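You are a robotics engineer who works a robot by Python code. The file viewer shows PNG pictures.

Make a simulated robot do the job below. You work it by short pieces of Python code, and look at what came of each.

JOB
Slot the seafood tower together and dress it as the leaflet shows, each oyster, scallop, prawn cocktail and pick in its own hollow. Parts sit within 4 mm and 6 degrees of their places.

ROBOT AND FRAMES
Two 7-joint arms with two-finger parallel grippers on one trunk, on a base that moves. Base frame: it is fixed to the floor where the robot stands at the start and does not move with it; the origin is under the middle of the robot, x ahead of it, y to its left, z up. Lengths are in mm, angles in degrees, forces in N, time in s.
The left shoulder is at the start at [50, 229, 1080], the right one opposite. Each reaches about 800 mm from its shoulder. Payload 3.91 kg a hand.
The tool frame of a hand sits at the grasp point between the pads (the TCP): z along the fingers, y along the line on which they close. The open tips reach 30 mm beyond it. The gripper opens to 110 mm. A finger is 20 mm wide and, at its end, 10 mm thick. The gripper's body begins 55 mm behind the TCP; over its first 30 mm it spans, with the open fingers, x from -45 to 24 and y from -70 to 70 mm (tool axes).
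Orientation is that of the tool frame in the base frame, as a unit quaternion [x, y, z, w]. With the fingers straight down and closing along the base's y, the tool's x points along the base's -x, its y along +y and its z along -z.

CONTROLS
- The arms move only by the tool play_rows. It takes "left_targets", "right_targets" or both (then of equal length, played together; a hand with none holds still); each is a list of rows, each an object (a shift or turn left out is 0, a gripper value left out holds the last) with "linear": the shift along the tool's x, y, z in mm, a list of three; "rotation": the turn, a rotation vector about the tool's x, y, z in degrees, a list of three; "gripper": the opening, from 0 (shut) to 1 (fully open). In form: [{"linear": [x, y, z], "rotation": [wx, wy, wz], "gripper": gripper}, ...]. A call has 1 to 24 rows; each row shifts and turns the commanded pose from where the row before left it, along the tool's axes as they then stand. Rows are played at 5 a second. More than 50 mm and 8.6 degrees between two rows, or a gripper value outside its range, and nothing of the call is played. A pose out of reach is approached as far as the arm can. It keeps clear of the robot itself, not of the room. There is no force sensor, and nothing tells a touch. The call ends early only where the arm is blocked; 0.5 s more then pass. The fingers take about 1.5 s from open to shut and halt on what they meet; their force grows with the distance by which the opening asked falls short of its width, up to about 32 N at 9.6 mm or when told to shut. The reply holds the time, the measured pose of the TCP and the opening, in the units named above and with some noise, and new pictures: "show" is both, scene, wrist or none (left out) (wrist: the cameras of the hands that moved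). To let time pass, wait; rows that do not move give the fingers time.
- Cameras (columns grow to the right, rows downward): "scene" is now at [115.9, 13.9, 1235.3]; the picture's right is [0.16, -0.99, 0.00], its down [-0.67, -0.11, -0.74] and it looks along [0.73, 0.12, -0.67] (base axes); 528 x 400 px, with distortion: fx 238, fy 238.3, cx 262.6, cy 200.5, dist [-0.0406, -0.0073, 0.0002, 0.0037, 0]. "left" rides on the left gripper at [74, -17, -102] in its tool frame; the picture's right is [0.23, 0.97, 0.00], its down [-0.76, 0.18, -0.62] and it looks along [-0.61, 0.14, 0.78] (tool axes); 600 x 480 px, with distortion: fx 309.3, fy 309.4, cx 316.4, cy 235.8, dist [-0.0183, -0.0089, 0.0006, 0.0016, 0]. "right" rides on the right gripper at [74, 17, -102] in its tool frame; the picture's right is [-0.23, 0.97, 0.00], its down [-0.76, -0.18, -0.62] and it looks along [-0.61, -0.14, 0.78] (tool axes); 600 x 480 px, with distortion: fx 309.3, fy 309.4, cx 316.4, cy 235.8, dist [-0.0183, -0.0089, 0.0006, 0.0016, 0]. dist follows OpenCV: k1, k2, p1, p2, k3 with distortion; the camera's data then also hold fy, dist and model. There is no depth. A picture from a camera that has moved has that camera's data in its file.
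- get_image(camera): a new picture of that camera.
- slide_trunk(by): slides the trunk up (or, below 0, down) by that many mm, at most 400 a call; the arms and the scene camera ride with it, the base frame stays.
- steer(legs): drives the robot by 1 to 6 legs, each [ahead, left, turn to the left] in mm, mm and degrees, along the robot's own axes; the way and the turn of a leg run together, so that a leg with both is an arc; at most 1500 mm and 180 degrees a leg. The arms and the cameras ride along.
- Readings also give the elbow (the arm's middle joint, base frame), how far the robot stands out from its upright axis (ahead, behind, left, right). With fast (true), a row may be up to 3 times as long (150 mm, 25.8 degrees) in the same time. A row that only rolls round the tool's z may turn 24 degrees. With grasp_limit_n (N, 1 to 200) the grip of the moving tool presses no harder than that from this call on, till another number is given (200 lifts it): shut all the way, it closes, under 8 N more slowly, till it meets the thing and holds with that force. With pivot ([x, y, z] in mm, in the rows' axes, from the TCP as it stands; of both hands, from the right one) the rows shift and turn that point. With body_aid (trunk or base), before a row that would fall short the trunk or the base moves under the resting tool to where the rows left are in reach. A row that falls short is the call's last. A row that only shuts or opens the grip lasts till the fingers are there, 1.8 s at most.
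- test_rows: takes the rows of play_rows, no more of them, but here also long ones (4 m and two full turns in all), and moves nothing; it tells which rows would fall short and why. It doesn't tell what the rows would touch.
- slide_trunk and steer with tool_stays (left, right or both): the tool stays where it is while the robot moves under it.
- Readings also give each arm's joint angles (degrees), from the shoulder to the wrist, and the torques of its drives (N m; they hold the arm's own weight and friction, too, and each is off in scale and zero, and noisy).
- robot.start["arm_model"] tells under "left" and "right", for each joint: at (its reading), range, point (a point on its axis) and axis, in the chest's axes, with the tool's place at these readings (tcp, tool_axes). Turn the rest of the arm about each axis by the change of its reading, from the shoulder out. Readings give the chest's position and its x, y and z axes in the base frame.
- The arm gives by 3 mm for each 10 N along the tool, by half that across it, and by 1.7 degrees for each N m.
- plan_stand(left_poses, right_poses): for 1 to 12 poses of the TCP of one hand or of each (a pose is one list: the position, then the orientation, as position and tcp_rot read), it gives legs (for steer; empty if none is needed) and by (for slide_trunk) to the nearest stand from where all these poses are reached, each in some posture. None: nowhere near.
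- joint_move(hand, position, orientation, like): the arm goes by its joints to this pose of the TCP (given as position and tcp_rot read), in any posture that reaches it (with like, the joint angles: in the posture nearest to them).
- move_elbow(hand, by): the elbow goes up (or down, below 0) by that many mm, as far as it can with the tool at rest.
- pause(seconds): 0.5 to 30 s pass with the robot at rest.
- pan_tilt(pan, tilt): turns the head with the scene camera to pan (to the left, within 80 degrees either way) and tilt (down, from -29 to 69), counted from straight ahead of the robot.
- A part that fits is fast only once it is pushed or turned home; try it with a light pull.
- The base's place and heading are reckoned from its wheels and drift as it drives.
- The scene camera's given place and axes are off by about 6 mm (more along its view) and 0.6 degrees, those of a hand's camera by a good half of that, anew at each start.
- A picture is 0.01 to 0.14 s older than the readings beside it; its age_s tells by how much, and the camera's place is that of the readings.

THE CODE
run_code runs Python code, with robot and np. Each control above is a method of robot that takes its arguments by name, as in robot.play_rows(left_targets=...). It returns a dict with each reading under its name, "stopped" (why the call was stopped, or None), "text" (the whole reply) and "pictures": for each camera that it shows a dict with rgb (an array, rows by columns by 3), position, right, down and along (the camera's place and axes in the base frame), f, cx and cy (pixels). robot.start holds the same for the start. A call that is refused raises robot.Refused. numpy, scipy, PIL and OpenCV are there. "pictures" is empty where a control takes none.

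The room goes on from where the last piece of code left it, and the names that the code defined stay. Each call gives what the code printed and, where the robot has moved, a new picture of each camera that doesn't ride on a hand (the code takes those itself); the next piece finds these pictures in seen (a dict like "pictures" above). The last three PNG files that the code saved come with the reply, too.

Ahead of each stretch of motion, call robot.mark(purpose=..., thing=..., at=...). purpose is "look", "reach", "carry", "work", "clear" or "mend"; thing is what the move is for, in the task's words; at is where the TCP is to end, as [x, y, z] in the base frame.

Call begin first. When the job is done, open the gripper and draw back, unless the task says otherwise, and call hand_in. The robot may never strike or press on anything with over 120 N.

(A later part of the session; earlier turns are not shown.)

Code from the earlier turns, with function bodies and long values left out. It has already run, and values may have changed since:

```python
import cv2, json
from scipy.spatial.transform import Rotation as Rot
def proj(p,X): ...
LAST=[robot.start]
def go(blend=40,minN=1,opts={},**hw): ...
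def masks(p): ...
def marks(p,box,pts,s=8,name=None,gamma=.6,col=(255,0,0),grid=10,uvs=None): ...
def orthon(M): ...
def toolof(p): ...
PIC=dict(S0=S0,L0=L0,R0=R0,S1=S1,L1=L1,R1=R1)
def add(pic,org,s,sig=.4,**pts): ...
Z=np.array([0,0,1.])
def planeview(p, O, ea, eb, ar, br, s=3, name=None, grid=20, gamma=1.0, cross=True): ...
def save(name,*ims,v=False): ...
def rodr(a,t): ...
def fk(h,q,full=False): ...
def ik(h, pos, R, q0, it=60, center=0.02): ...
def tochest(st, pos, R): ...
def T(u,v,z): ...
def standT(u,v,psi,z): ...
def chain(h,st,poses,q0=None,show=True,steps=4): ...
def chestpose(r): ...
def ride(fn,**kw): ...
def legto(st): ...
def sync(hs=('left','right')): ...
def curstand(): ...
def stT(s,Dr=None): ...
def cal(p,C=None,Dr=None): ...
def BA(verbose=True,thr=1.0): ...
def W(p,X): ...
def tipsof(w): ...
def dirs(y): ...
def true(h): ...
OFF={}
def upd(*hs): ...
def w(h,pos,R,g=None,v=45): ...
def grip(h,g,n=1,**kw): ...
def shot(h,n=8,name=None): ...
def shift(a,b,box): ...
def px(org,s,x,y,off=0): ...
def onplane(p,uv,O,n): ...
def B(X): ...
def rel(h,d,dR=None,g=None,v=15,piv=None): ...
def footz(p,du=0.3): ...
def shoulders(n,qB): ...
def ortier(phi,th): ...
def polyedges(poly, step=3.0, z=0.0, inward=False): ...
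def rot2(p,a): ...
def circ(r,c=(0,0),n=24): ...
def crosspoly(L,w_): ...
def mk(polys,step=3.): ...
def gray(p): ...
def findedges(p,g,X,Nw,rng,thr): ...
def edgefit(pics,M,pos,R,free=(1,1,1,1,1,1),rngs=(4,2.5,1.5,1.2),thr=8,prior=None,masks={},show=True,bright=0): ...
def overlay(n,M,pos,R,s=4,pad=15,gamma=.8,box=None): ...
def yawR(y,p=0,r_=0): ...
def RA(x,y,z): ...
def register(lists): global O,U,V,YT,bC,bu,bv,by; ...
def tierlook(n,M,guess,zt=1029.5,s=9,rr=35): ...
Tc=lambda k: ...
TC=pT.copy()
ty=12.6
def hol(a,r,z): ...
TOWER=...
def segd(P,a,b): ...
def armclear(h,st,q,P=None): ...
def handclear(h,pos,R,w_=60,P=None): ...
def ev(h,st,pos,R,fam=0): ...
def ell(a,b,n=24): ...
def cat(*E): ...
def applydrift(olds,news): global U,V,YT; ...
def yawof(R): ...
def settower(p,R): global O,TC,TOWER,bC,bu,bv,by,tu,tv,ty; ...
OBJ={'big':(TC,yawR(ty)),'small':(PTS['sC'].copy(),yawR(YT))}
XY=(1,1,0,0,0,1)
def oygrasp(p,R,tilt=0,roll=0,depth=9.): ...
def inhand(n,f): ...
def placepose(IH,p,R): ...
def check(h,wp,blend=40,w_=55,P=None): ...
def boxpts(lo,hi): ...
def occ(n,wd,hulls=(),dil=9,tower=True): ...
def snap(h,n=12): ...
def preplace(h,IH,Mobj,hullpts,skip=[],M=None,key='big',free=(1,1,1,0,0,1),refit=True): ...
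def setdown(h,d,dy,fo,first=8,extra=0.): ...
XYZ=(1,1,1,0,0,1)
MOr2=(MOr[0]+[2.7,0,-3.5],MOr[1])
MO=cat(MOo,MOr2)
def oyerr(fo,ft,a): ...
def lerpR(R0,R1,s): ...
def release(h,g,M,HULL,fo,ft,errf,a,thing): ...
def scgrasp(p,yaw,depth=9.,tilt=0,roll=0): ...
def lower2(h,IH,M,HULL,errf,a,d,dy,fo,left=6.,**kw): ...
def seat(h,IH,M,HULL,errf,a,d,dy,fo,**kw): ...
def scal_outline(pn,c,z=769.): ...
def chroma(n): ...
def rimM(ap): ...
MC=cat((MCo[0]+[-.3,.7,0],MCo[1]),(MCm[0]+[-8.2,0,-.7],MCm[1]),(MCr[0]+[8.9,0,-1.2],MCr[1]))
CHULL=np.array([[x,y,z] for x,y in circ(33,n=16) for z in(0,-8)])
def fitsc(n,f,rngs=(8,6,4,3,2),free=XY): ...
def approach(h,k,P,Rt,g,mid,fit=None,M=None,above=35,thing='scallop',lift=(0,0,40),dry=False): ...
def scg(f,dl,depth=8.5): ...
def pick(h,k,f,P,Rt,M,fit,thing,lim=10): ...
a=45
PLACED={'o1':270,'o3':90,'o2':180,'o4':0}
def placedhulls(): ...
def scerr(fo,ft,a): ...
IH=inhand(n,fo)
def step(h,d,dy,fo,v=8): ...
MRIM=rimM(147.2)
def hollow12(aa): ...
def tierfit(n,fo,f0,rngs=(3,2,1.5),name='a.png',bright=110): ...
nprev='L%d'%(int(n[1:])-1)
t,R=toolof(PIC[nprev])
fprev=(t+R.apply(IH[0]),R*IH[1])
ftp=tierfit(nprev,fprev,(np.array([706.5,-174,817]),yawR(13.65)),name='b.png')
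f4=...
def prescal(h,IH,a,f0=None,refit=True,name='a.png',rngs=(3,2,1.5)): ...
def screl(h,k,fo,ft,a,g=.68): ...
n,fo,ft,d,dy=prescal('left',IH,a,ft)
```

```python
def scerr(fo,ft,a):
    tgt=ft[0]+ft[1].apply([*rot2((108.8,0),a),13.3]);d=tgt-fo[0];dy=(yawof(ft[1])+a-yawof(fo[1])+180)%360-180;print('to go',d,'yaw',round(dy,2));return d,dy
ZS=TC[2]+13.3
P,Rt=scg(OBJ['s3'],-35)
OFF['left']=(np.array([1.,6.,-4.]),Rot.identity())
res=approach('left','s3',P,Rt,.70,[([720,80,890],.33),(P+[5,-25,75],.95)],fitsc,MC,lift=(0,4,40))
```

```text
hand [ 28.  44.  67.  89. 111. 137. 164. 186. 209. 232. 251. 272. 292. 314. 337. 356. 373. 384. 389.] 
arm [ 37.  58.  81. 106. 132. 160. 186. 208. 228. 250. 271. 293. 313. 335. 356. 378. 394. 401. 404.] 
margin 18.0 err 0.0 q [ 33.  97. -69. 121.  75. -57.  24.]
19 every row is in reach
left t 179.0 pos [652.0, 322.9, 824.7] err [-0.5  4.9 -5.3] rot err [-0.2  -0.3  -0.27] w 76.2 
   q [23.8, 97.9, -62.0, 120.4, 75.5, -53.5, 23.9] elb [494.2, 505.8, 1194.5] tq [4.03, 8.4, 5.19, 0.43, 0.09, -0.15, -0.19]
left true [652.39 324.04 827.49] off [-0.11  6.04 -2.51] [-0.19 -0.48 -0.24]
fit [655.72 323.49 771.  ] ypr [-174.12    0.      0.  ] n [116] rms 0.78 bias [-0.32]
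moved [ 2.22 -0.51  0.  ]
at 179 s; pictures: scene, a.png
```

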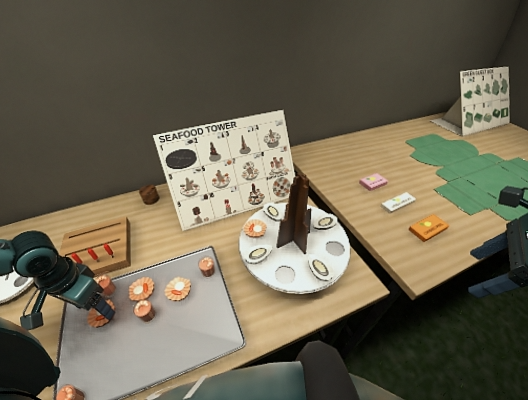

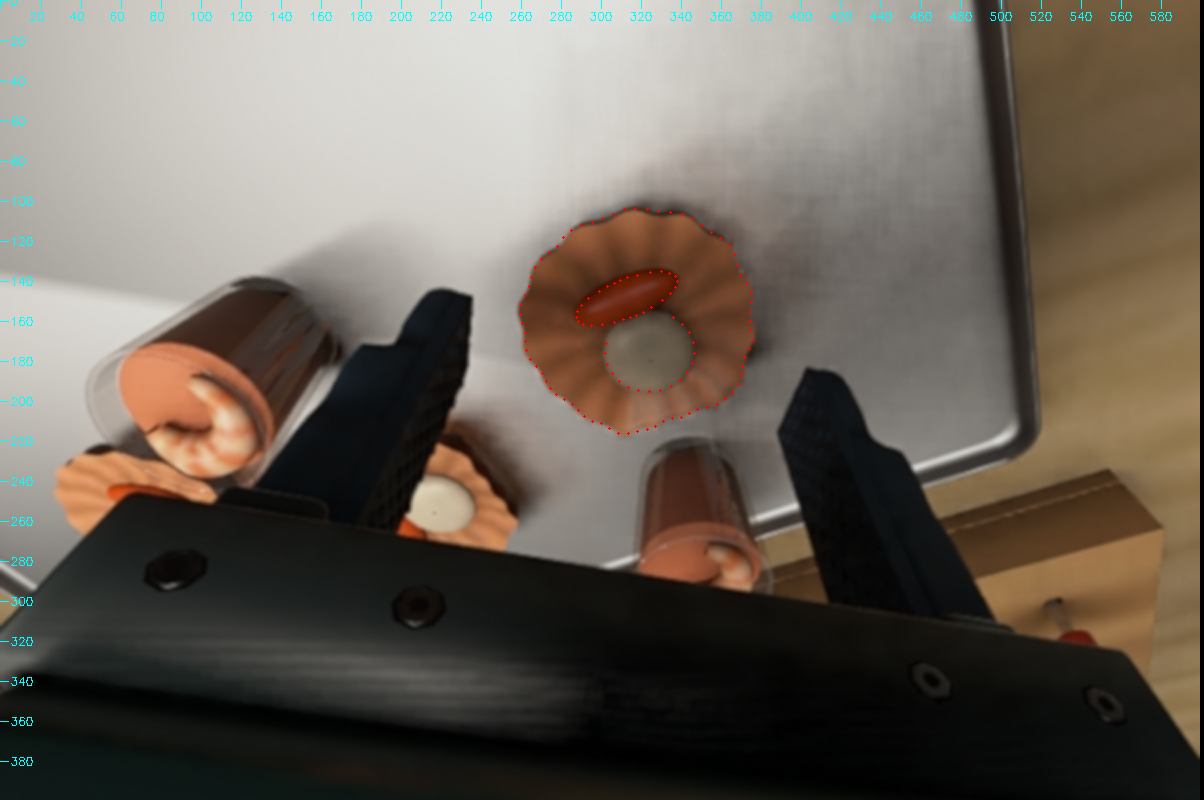

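```python
f=res[1];P,Rt=scg(f,-35);OFF['left']=(np.array([0.3,6.,-3.]),Rot.identity())
IH=pick('left','s3',f,P,Rt,MC,fitsc,'scallop')
a=135;Pp,Rp=placepose(IH,hol(a,108.8,ZS),yawR(ty+a));print(Pp)
t0,R0_=true('left');OFF['left']=(np.array([0,5.,-4.]),OFF['left'][1])
wp=[rel('left',[0,0,82],v=35),w('left',[640,200,885],lerpR(R0_,Rp,.3)),w('left',Pp+[-3,50,50],Rp),w('left',Pp+Z*22,Rp,v=22)]
if 58<LAST[0]['left_gripper_width']<64 and np.linalg.norm(IH[0][:2])<3 and check('left',wp,w_=63):
    robot.mark(purpose='carry',thing='scallop',at=Pp.tolist())
    go(left=wp);upd('left')
    n,fo,ft,d,dy=prescal('left',IH,a,name='b.png',rngs=(5,3,2,1.5))
```

```text
left t 180.2 pos [655.2, 323.4, 788.3] err [-0.22  5.91 -5.7 ] rot err [-0.14 -0.08 -0.07] w 76.2 
   q [21.8, 92.1, -63.4, 115.4, 71.3, -51.9, 25.7] elb [505.3, 500.5, 1169.1] tq [4.07, 8.49, 4.59, 1.09, -0.03, 0.04, -0.17]
left true [656.71 323.49 789.61] off [ 1.28  6.   -4.39] [-0.15 -0.28 -0.13]
aim [655.72 323.49 791.  ]
left t 181.9 pos [655.1, 323.4, 788.2] err [-0.32  5.91 -5.8 ] rot err [-0.14 -0.08 -0.07] w 61.2 
   q [21.8, 92.1, -63.4, 115.4, 71.3, -51.9, 25.7] elb [505.3, 500.5, 1169.1] tq [4.44, 8.77, 4.63, 0.87, 0.01, -0.03, -0.16]
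fit [655.38 324.69 771.  ] ypr [-174.38    0.      0.  ] n [88] rms 0.81 bias [-0.34]
IH [ 1.78  0.32 18.49] [-34.87   0.26 179.83]
[ 615.46 -119.56  849.6 ]
hand [386. 389. 372. 333. 294. 255. 215. 177. 143. 113.  84.  60.  48.  35.  29.] 
arm [400. 407. 397. 360. 324. 284. 244. 203. 162. 126.  94.  69.  52.  40.  34.] 
margin 8.0 err 0.0 q [  59.   15.  -72.   95.   61. -101.   31.]
15 every row is in reach
left t 185.4 pos [617.2, -119.5, 868.0] err [ 1.74  5.06 -7.6 ] rot err [-0.09  0.13 -0.08] w 61.2 
   q [60.4, 16.9, -74.4, 95.7, 62.5, -97.9, 31.3] elb [641.0, 178.8, 1028.0] tq [13.05, -1.36, 5.93, 2.92, -0.1, 0.04, -0.1]
left true [ 616.58 -119.56  869.39] off [ 1.12  5.   -6.22] [-0.32 -0.02 -0.1 ]
fit [ 616.13 -117.91  850.88] ypr [149.41  -0.13   0.29] n [91] rms 1.05 bias [-0.65]
slip [ 0.04  0.04 -0.  ] 0.7
fit [ 707.97 -174.66  812.19] ypr [13.65  0.    0.  ] n [54] rms 0.83 bias [0.04]
to go [ -1.08  -0.15 -25.39] yaw -0.76
at 185 s; pictures: scene, a.png, b.png
```

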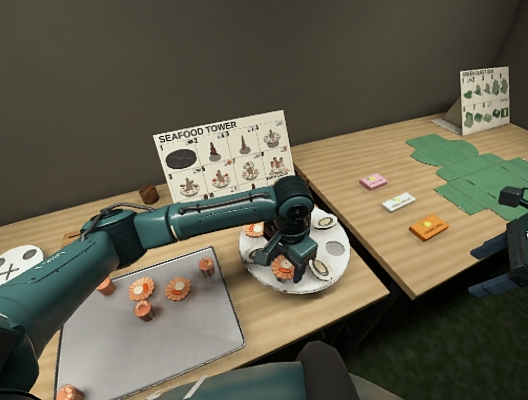

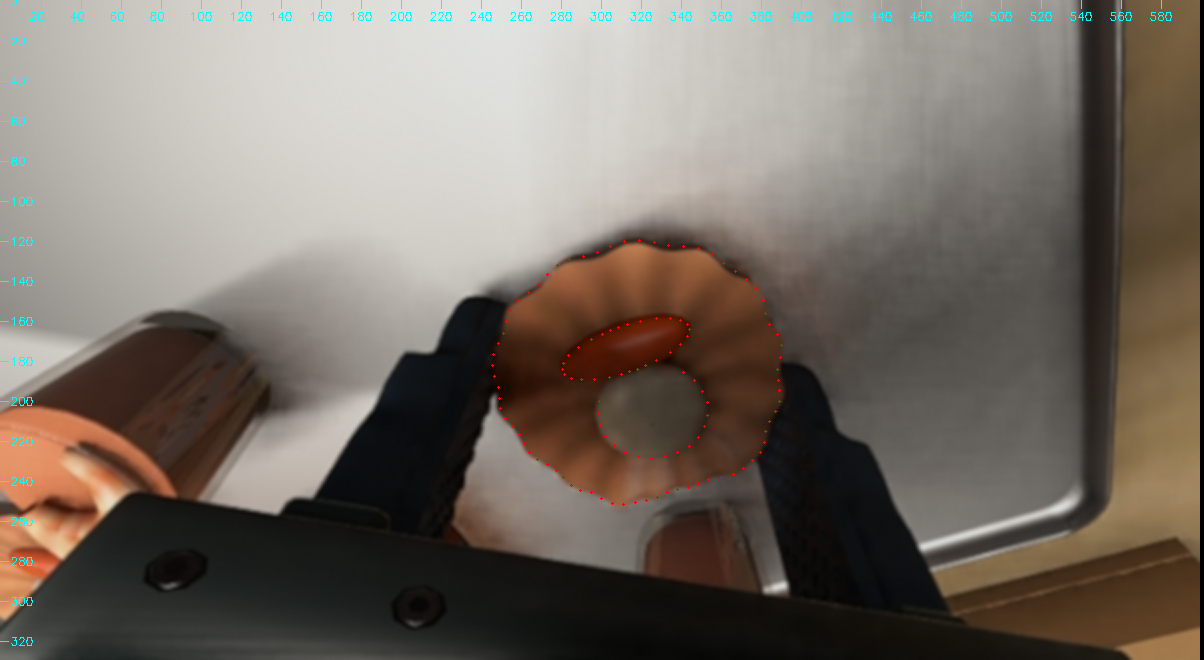

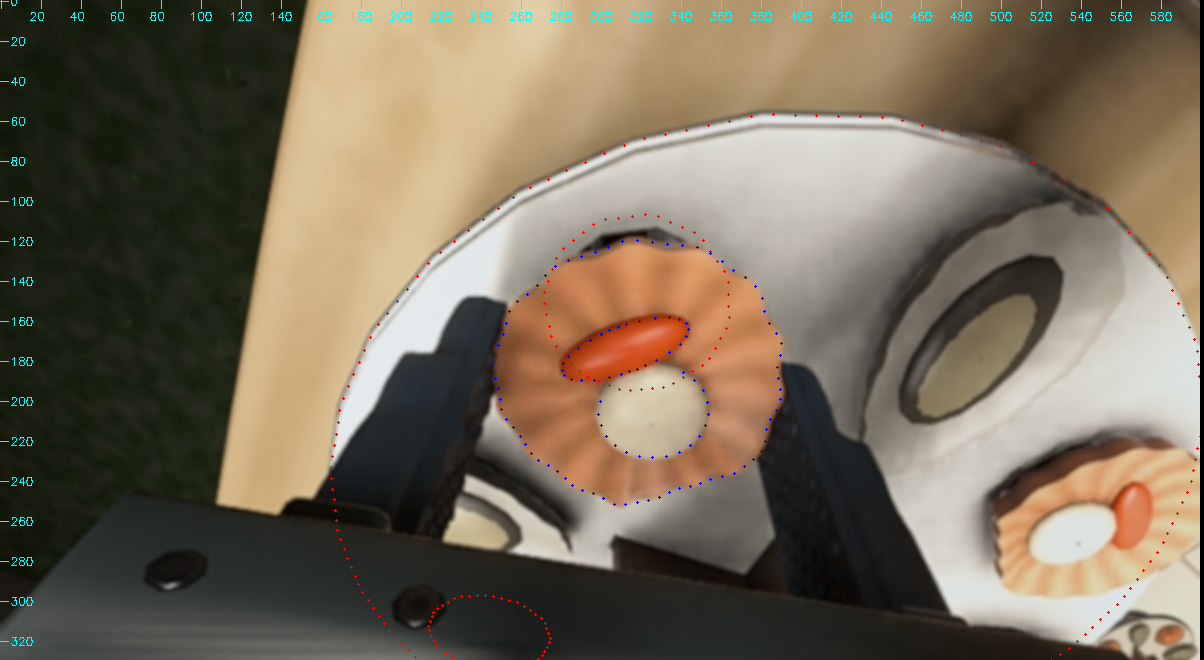

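```python
def tierfit(n,fo,f0,rngs=(2.5,2,1.5),name='a.png',bright=90,hull=None):
    h=PIC[n]['cam'];wd=LAST[0][h+'_gripper_width']
    free_h=[x for x in(45,135,225,315) if x not in PLACED.values()]
    M=cat(MRIM,*[hollow12(x) for x in free_h]);m_={0:occ(n,wd,[fo[0]+fo[1].apply(CHULL)]+placedhulls(),dil=3)}
    ft=edgefit([n],M,*f0,free=XYZ,rngs=rngs,thr=10,bright=bright,masks=m_,prior=[6,6,.25,1,1,.15])
    im=overlay(n,M,*ft,2,box=(0,0,600,330),gamma=1)
    for q in proj(cal(n),fo[0]+fo[1].apply(MC[0])): cv2.circle(im,(int((q[0]+.5)*2),int((q[1]+.5)*2)),1,(0,0,255),-1)
    save(name,im);return ft
f3=edgefit([n],MOr2,hol(90,106.55,TC[2]+15.3),yawR(ty+90),free=XY,rngs=(6,4,3,2),thr=4);c_=f3[0]-(hol(90,106.55,TC[2]+15.3)-TC);print('centre from oyster',c_)
ft=tierfit(n,fo,(c_,yawR(ty)));d,dy=scerr(fo,ft,a)
f4=fitsc(n,(hol(45,108.8,ft[0][2]+13.3)+ft[0]-TC,yawR(ty+45)));scerr(f4,ft,45)
```

```text
fit [683.36 -71.53 833.1 ] ypr [103.21   0.     0.  ] n [40] rms 0.28 bias [1.31]
centre from oyster [ 708.5  -175.07  817.8 ]
fit [ 708.9  -175.73  817.78] ypr [13.66  0.    0.  ] n [47] rms 0.57 bias [0.86]
to go [ -0.16  -1.24 -19.8 ] yaw -0.75
fit [766.49 -81.76 831.06] ypr [60.61  0.    0.  ] n [91] rms 0.94 bias [-0.5]
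to go [-1.   -1.04  0.02] yaw -1.95
at 185 s; pictures: a.png
```

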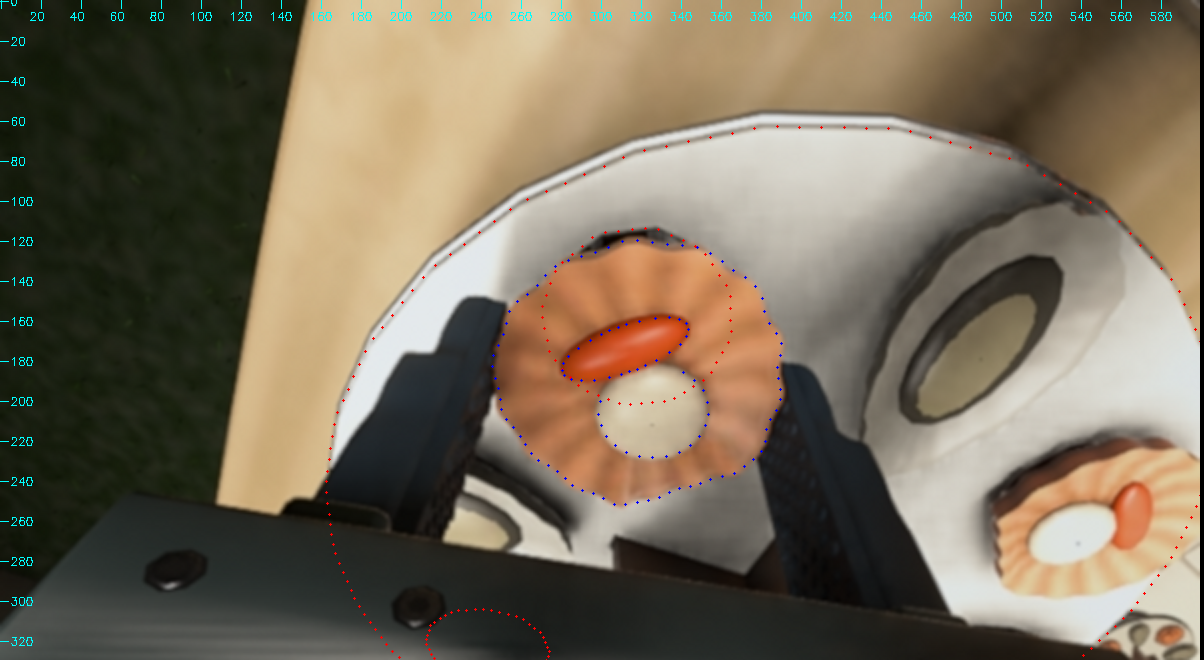

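```python
IH=inhand(n,fo)
setdown('left',np.array([0,-1.5,-20.3]),dy,fo,first=12);upd('left')
n,fo,ft,d,dy=prescal('left',IH,a,ft)
if np.linalg.norm(d[:2])<2 and abs(d[2])<1.6: screl('left','s3',fo,ft,a)
```

```text
left t 186.5 pos [615.6, -121.9, 850.1] err [ 0.16  4.17 -5.2 ] rot err [-0.15  0.04  0.1 ] w 61.2 
   q [58.9, 16.5, -75.6, 93.9, 60.7, -95.7, 30.0] elb [634.7, 177.2, 1016.0] tq [12.9, -2.04, 5.22, 2.26, -0.1, 0.02, -0.1]
left true [ 615.69 -121.34  851.36] off [ 0.25  4.73 -3.95] [-0.16 -0.08  0.18]
fit [ 615.38 -119.74  832.86] ypr [148.63  -0.16   0.11] n [91] rms 0.88 bias [-0.35]
slip [-0.15  0.05  0.  ] -0.3
fit [ 709.35 -175.38  817.79] ypr [13.66  0.    0.  ] n [40] rms 0.29 bias [-0.25]
to go [ 1.04  0.95 -1.77] yaw 0.03
at 186 s; pictures: scene, a.png
```

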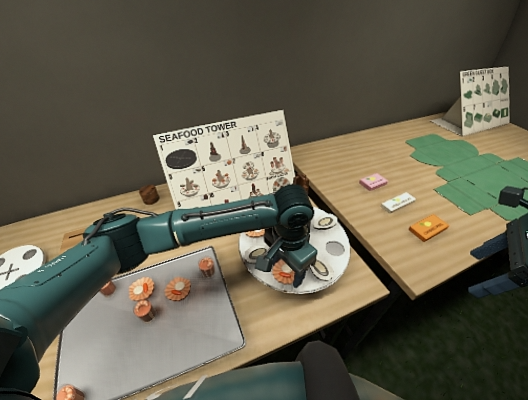

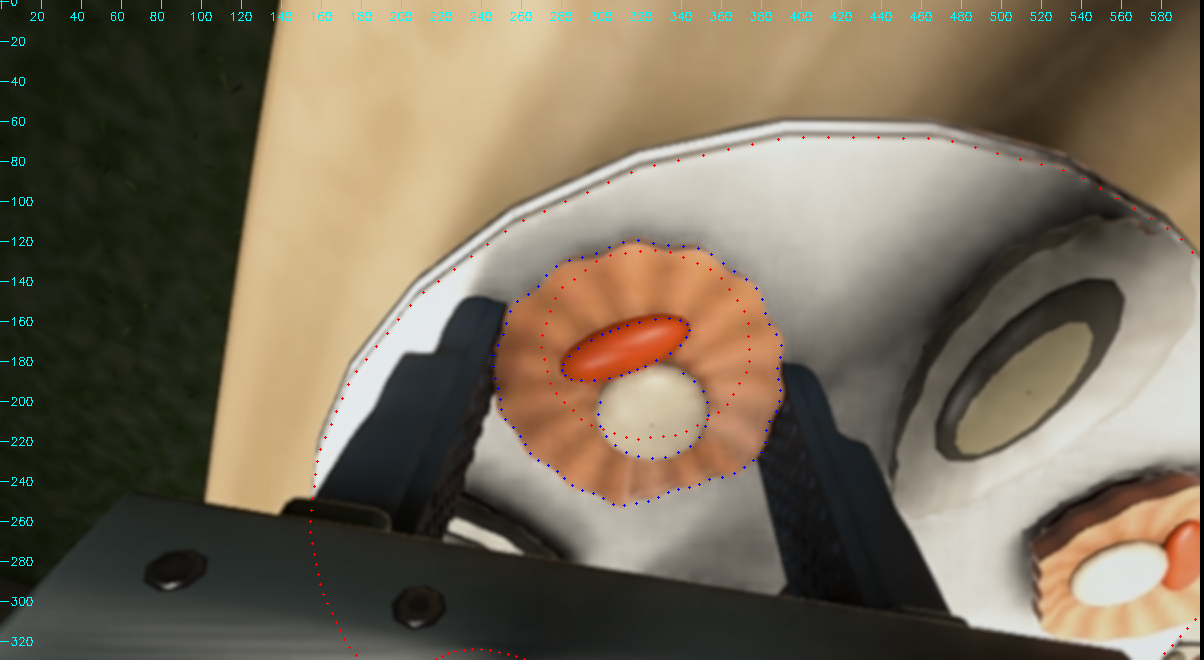

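```python
step('left',np.array([.7,.7,-1.6]),0,fo,v=4)
n,fo,ft,d,dy=prescal('left',IH,a,ft)
if np.linalg.norm(d[:2])<2.2 and abs(d[2])<2: screl('left','s3',fo,ft,a)
```

```text
left t 186.8 pos [615.5, -121.9, 850.0] err [-0.64  3.47 -3.7 ] rot err [-0.12 -0.12  0.1 ] w 61.2 
   q [58.9, 16.6, -75.7, 94.1, 60.6, -95.7, 30.1] elb [634.7, 177.2, 1016.0] tq [11.82, -0.25, 5.06, 2.44, -0.04, -0.33, -0.16]
left true [ 615.58 -121.34  851.2 ] off [-0.57  4.03 -2.5 ] [-0.2  -0.21  0.15]
fit [ 615.26 -119.72  832.7 ] ypr [148.57  -0.03   0.09] n [92] rms 0.92 bias [-0.42]
slip [-0.1   0.02  0.  ] -0.3
fit [ 709.24 -175.44  817.79] ypr [13.65  0.    0.  ] n [41] rms 0.29 bias [-0.24]
to go [ 1.06  0.88 -1.61] yaw 0.08
left t 187.6 pos [615.8, -121.8, 850.1] err [-0.34  3.57 -3.6 ] rot err [-0.06 -0.03  0.1 ] w 74.7 
   q [58.9, 16.6, -75.7, 94.1, 60.6, -95.7, 30.0] elb [633.1, 177.8, 1018.1] tq [12.83, -0.41, 5.28, 1.61, -0.37, -0.25, -0.16]
fit [ 617.13 -117.64  832.7 ] ypr [148.23  -0.03   0.09] n [107] rms 1.04 bias [0.47]
shift on release [1.87 2.09 0.  ]
fit [ 709.15 -174.08  817.78] ypr [13.63  0.    0.  ] n [28] rms 0.53 bias [0.02]
to go [-0.88  0.2  -1.62] yaw 0.4
at 188 s; pictures: scene, a.png, b.png
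```

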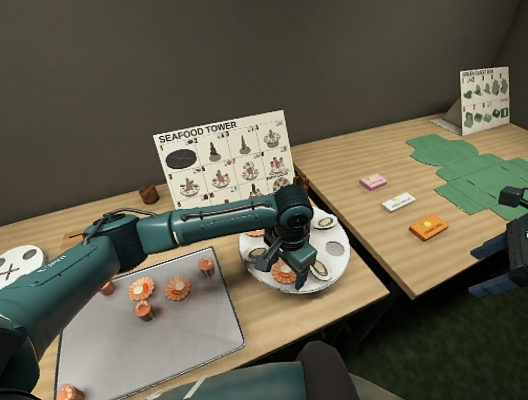

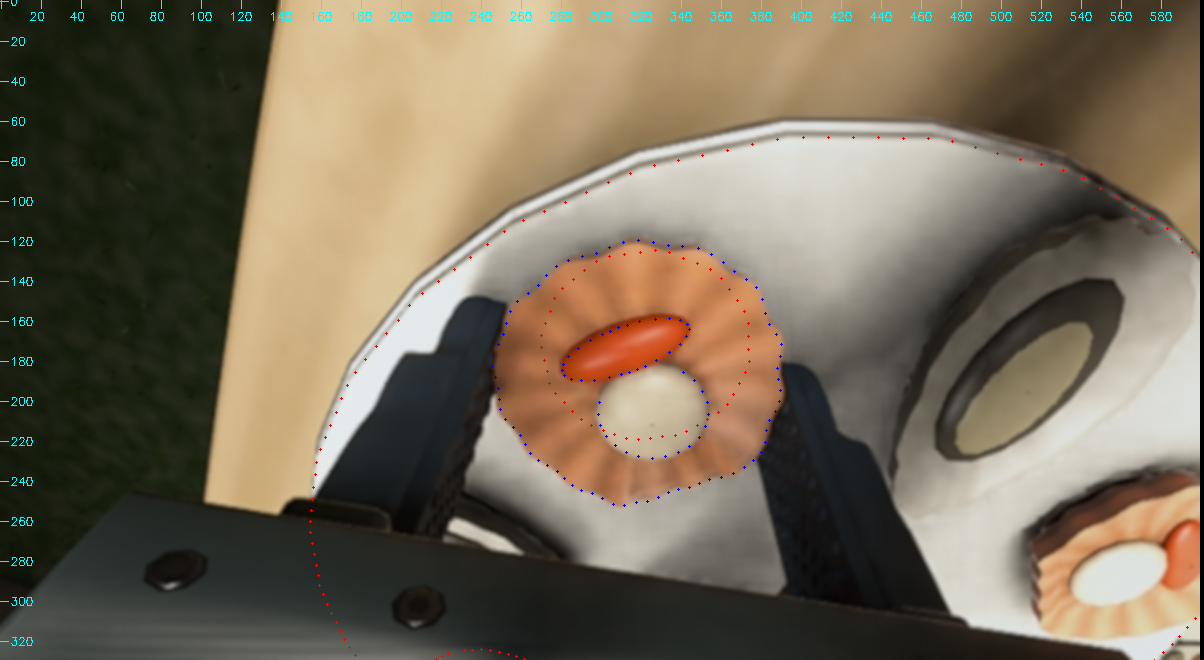

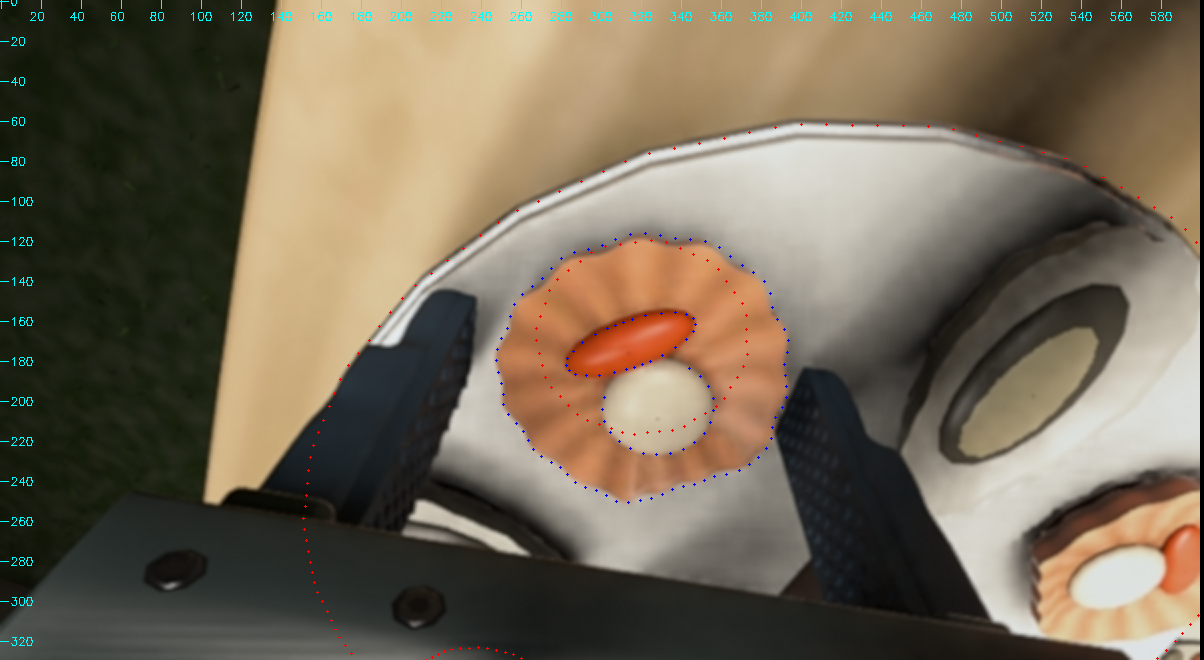

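```python
P,Rt=scg(OBJ['s2'],-90)
OFF['left']=(np.array([.5,6.,-4.]),Rot.identity())
res=approach('left','s2',P,Rt,.69,[([635,0,892],.3),(P+[-8,-25,75],.97)],fitsc,MC,lift=(-2,3,40))
```

```text
hand [ 26.  40.  62.  85. 104. 127. 146. 170. 198. 227. 258. 280. 292. 298.] 
arm [ 32.  48.  69.  97. 126. 152. 181. 208. 236. 263. 288. 308. 314. 316.] 
margin 14.0 err 0.0 q [ 41.  78. -64. 114.  71. -74.  70.]
14 every row is in reach
left t 190.9 pos [698.6, 233.0, 826.2] err [ 0.8  5.2 -3.8] rot err [-0.22 -0.13 -0.11] w 75.2 
   q [34.8, 78.0, -59.0, 114.1, 70.6, -72.8, 69.1] elb [542.5, 473.9, 1106.4] tq [7.06, 5.94, 5.86, 1.48, -0.07, -0.12, -0.12]
left true [699.57 234.73 826.98] off [ 1.77  6.93 -3.02] [-0.3  -0.19 -0.11]
fit [698.15 233.84 771.  ] ypr [-82.35   0.     0.  ] n [113] rms 0.95 bias [-0.11]
moved [-0.15  0.04  0.  ]
at 191 s; pictures: scene, a.png
```

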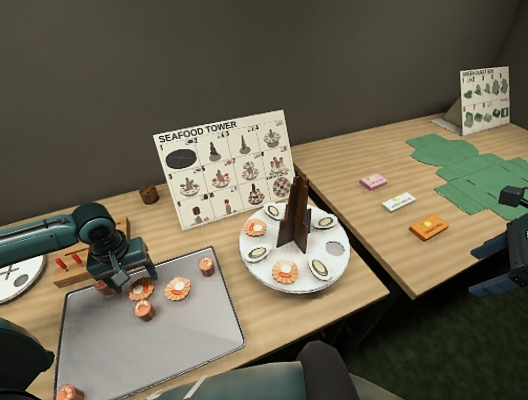

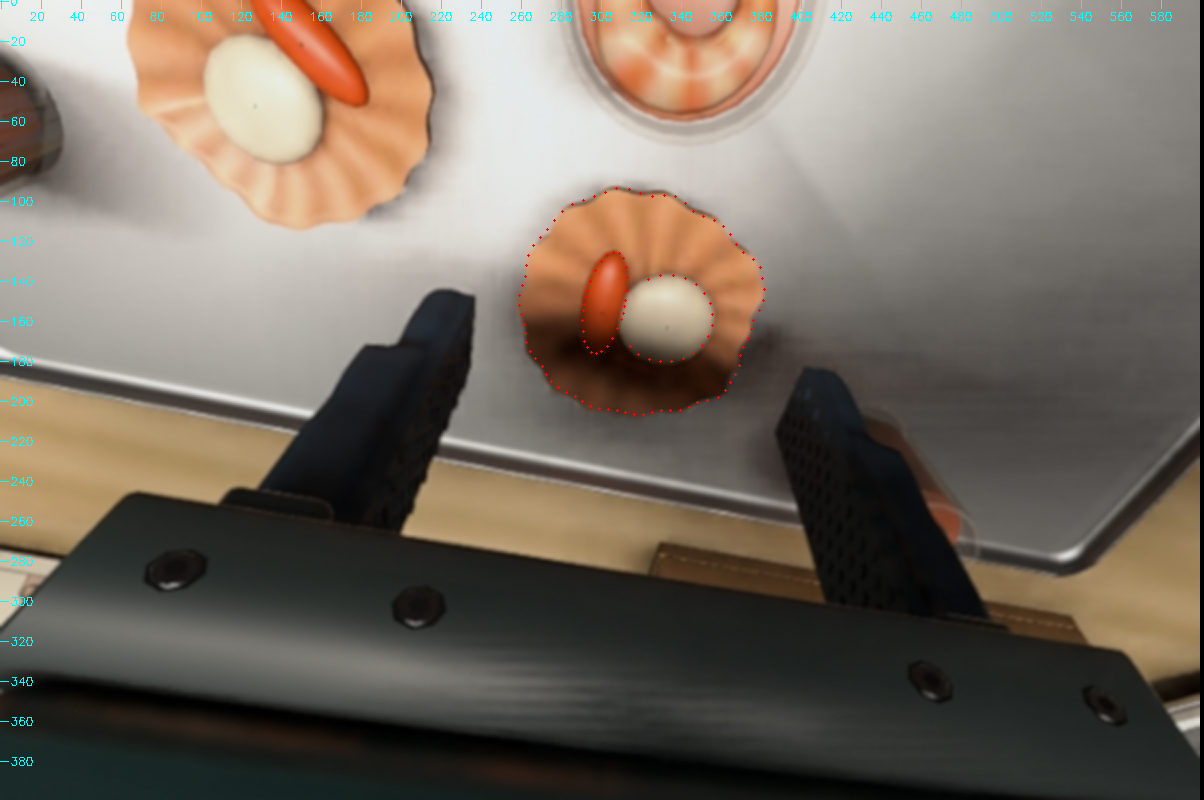

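```python
f=res[1];P,Rt=scg(f,-90);OFF['left']=(np.array([1.3,6.5,-3.8]),Rot.identity())
IH=pick('left','s2',f,P,Rt,MC,fitsc,'scallop')
a=225;Pp,Rp=placepose(IH,hol(a,108.8,ZS),yawR(ty+a));print(Pp)
t0,R0_=true('left');OFF['left']=(np.array([0,5.,-4.]),OFF['left'][1])
wp=[rel('left',[0,0,82],v=35),w('left',[615,20,890],lerpR(R0_,Rp,.1)),w('left',[585,-170,895],lerpR(R0_,Rp,.2)),w('left',Pp+[-22,-8,42],lerpR(R0_,Rp,.9),v=30),w('left',Pp+Z*22,Rp,v=18)]
ok=check('left',wp,w_=63);print(ok)
```

```text
left t 192.2 pos [697.9, 232.9, 789.4] err [ 1.05  5.56 -5.4 ] rot err [-0.23 -0.02 -0.2 ] w 75.2 
   q [32.1, 74.5, -60.9, 110.2, 66.9, -69.4, 68.0] elb [545.2, 468.0, 1093.8] tq [7.59, 6.3, 5.4, 1.74, -0.06, -0.04, -0.16]
left true [699.35 232.53 788.94] off [ 2.5   5.19 -5.86] [-0.06 -0.22 -0.24]
aim [698.15 233.84 791.  ]
left t 193.6 pos [698.0, 232.9, 789.3] err [ 1.15  5.56 -5.5 ] rot err [-0.22 -0.13 -0.2 ] w 58.9 
   q [32.1, 74.5, -60.9, 110.2, 66.8, -69.4, 68.0] elb [545.2, 468.0, 1093.8] tq [7.04, 6.79, 5.46, 1.96, 0.0, 0.0, -0.14]
fit [698.18 232.99 771.  ] ypr [-83.13   0.     0.  ] n [94] rms 1.02 bias [0.]
IH [ 1.33  0.58 17.97] [-89.49  -0.09 179.77]
[ 652.19 -268.54  849.07]
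hand [297. 299. 280. 242. 202. 164. 129. 100.  81.  67.  51.  47.  38.  30.  40.  48.  39.  32.] 
arm [311. 321. 306. 272. 235. 198. 162. 127.  96.  72.  58.  52.  51.  51.  48.  43.  32.  27.] 
margin 8.0 err 0.0 q [ 72. -15. -78.  43.  67. -88.  50.]
18 every row is in reach
True
at 194 s; pictures: scene, a.png
```

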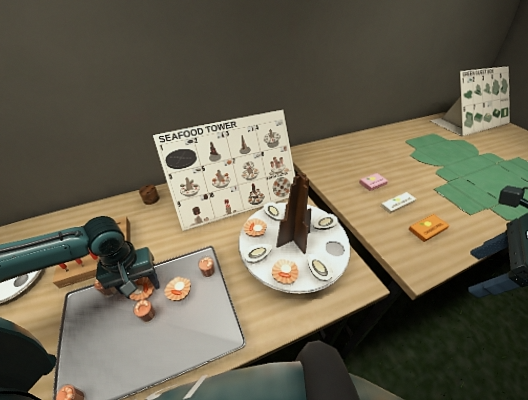

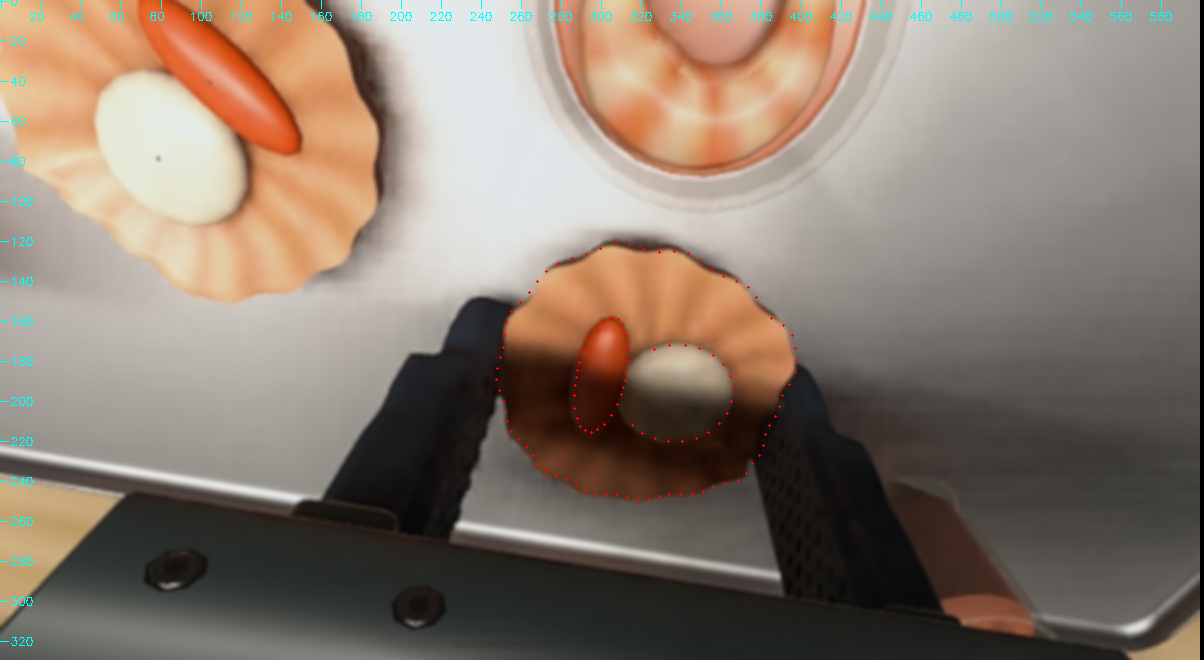

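```python
robot.mark(purpose='carry',thing='scallop',at=Pp.tolist())
go(left=wp);upd('left');print('arm',armclear('left',curstand(),np.array(LAST[0]['left_joint angles'])))
n=snap('left');t,R=toolof(PIC[n]);fo=fitsc(n,(t+R.apply(IH[0]),R*IH[1]),(5,3,2));print(inhand(n,fo)[0]-IH[0])
f3=edgefit([n],MOr2,hol(180,106.55,TC[2]+15.3),yawR(ty+180),free=XY,rngs=(6,4,3,2),thr=4);c_=f3[0]-(hol(180,106.55,TC[2]+15.3)-TC);print('centre from oyster',c_)
ft=tierfit(n,fo,(c_,yawR(ty)));d,dy=scerr(fo,ft,a)
```

```text
left t 197.5 pos [652.2, -268.2, 869.4] err [ 0.01  5.34 -5.67] rot err [ 0.13 -0.07  0.12] w 58.9 
   q [71.2, -13.2, -77.9, 44.5, 65.7, -88.1, 50.2] elb [587.0, 26.5, 1077.4] tq [15.93, -2.62, 4.19, 2.46, -0.07, 0.05, -0.08]
left true [ 654.36 -266.69  870.71] off [ 2.17  6.85 -4.36] [ 0.2  -0.09  0.06]
arm 20.81272144283149
fit [ 653.85 -265.91  852.74] ypr [-122.38    0.16   -0.24] n [89] rms 0.92 bias [-0.48]
[-0.5 -0.2 -0. ]
fit [ 610.07 -198.04  833.1 ] ypr [-163.98    0.      0.  ] n [16] rms 0.3 bias [0.17]
centre from oyster [ 713.61 -172.89  817.8 ]
fit [ 712.84 -172.96  817.8 ] ypr [13.65  0.    0.  ] n [19] rms 0.36 bias [0.02]
to go [  2.38   0.04 -21.65] yaw 1.03
at 198 s; pictures: scene, a.png
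```

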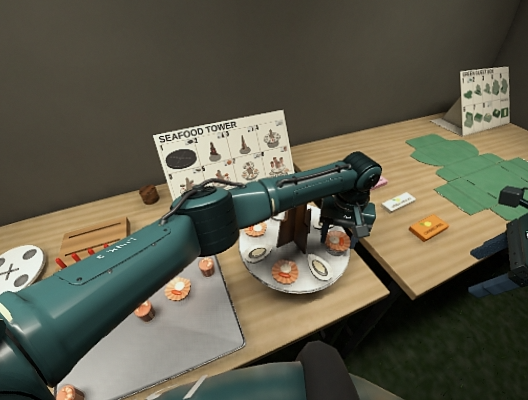

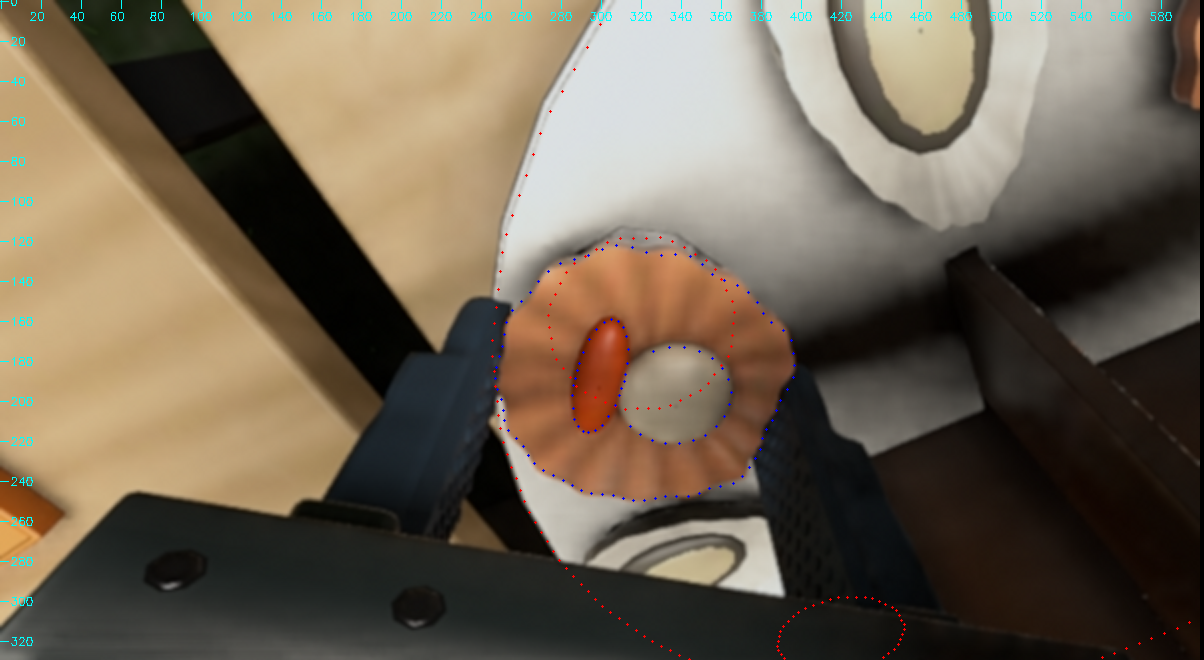

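```python
hc=ft[0]+ft[1].apply([*rot2((108.8,0),a),0]);t,R=toolof(PIC[n]);ex=R.apply([1,0,0]);ey=R.apply([0,1,0]);ex[2]=ey[2]=0
im=planeview(cal(n),hc,ey,ex,(-50,90),(-10,75),s=9,grid=10,gamma=1.2)
for q in circ(25.2,n=12): cv2.circle(im,(int((q[0]+50)*9),int((75-q[1])*9)),3,(255,0,0),-1)
for aa in (180,):
    for k_ in(-3,3):
        q=ft[0]+ft[1].apply([*rot2((52,k_),aa),0])-hc;cv2.circle(im,(int((q@ey+50)*9),int((75-q@ex)*9)),3,(0,255,0),-1)
save('a.png',im);print(ex,ey)
```

```text
[-0.86  0.51  0.  ] [0.51 0.86 0.  ]
at 198 s; pictures: a.png
```

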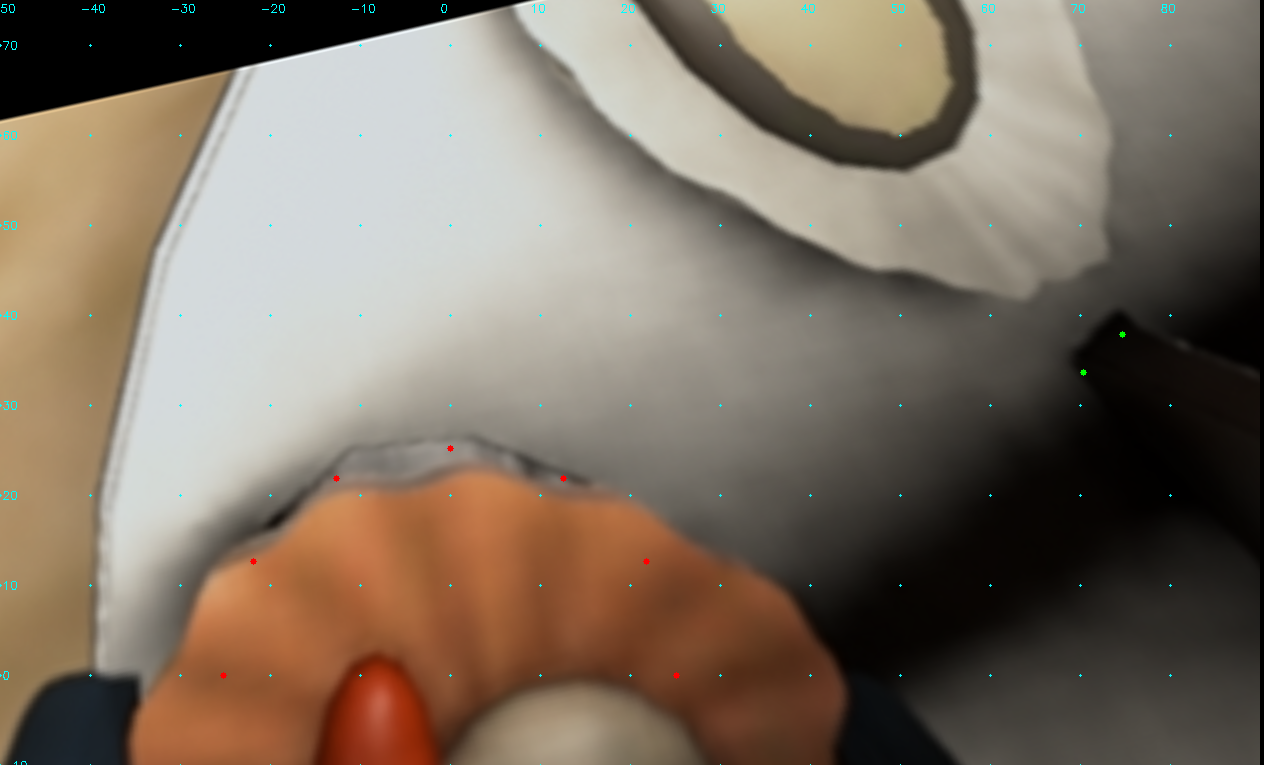

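```python
IH=inhand(n,fo);d=np.array([.6,.4,-21.3])
t,R=true('left');wp=[rel('left',[d[0],d[1],-12],Z*dy,v=8,piv=fo[0]-t),rel('left',d,Z*dy,v=6,piv=fo[0]-t)]
check('left',wp,blend=3,w_=75)
q=np.array(LAST[0]['left_joint angles']);st=curstand();p_,R_,Ps,As=fk('left',q,True);Rz=Rot.from_euler('z',st[2],degrees=True);F_=lambda x:Rz.apply(x)+[st[0],st[1],st[3]]
el,wr=F_(Ps[3]),F_(Ps[5]);print(el,wr,segd(TOWER,el,wr),segd(TOWER,el-Z*10,wr-Z*21))
ns=snap('scene');p=cal(ns);u_=(wr-el)/np.linalg.norm(wr-el);vv=np.cross(u_,p['position']-el);vv/=np.linalg.norm(vv)
save('a.png',planeview(p,wr,u_,-vv if vv[2]<0 else vv,(-350,80),(-100,100),s=3,grid=20))
```

```text
hand [30. 27. 26. 26. 26.] 
arm [25. 23. 21. 20. 19.] 
margin 8.0 err 0.0 q [ 71. -15. -79.  40.  66. -85.  49.]
5 every row is in reach
[ 586.86   25.02 1077.87] [ 653.89 -267.45 1059.31] 70.81272144283149 61.63674079962402
at 198 s; pictures: scene, a.png
```

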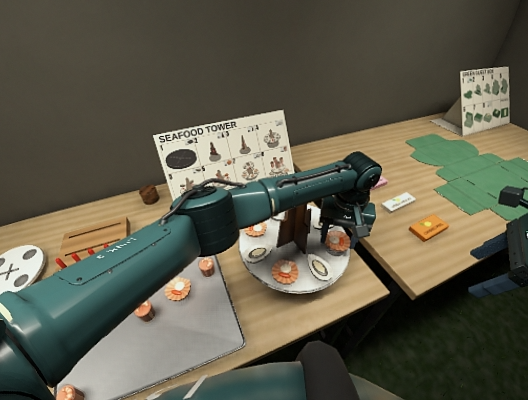

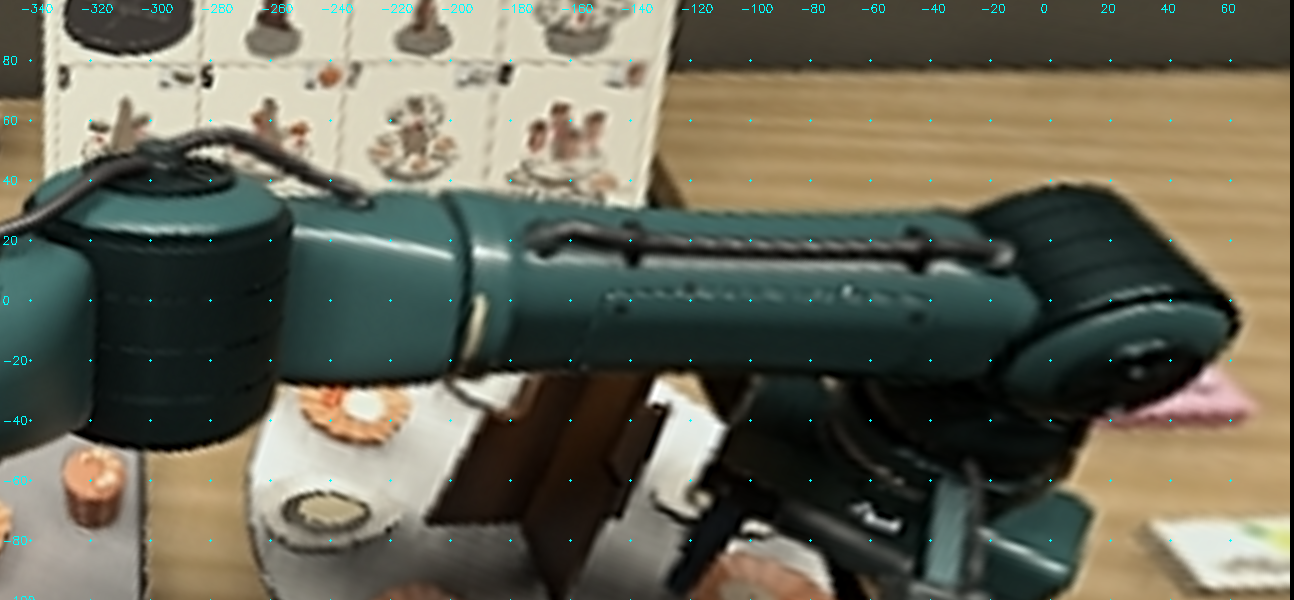

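```python
go(blend=3,left=wp);upd('left')
n=snap('left');t,R=toolof(PIC[n]);fo=fitsc(n,(t+R.apply(IH[0]),R*IH[1]),(5,3,2));print(inhand(n,fo)[0]-IH[0])
ft0=(ft[0]+[-1.8,.35,0],yawR(ty));d,dy=scerr(fo,ft0,a)
if np.linalg.norm(d[:2])<2.2 and abs(d[2])<2.5:
    robot.mark(purpose='clear',thing='scallop',at=t.tolist());grip('left',.66)
    n=snap('left');f=fitsc(n,fo,(6,4,3,2));print('shift',f[0]-fo[0]);scerr(f,ft0,a);OBJ['s2']=f;PLACED['s2']=a;fo=f
save('a.png',overlay(n,MC,*fo,2,box=(0,0,600,330),gamma=1))
```

```text
left t 198.8 pos [653.8, -269.1, 850.1] err [ 1.    4.03 -3.67] rot err [ 0.33  0.24 -0.44] w 58.9 
   q [69.6, -14.7, -78.4, 40.6, 64.7, -85.7, 48.8] elb [579.9, 20.5, 1070.6] tq [15.96, -2.96, 3.62, 1.82, -0.44, 0.45, -0.21]
left true [ 654.7  -267.24  850.91] off [ 1.89  5.89 -2.86] [ 0.17 -0.09 -0.34]
fit [ 653.98 -266.59  832.95] ypr [-122.27    0.13   -0.23] n [87] rms 0.95 bias [-0.34]
[ 0.11 -0.2  -0.  ]
to go [ 0.46  1.06 -1.85] yaw 0.92
left t 199.3 pos [655.3, -269.2, 850.9] err [ 2.5   3.93 -2.87] rot err [0.27 0.02 0.14] w 72.6 
   q [69.7, -14.9, -78.3, 40.0, 64.6, -85.6, 49.1] elb [578.0, 18.2, 1072.0] tq [14.45, -2.32, 3.08, 1.83, -0.12, -0.13, -0.12]
fit [ 652.99 -266.33  832.95] ypr [-121.16    0.13   -0.23] n [105] rms 0.91 bias [-0.1]
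shift [-0.99  0.26  0.  ]
to go [ 1.44  0.8  -1.85] yaw -0.19
at 199 s; pictures: scene, a.png
```

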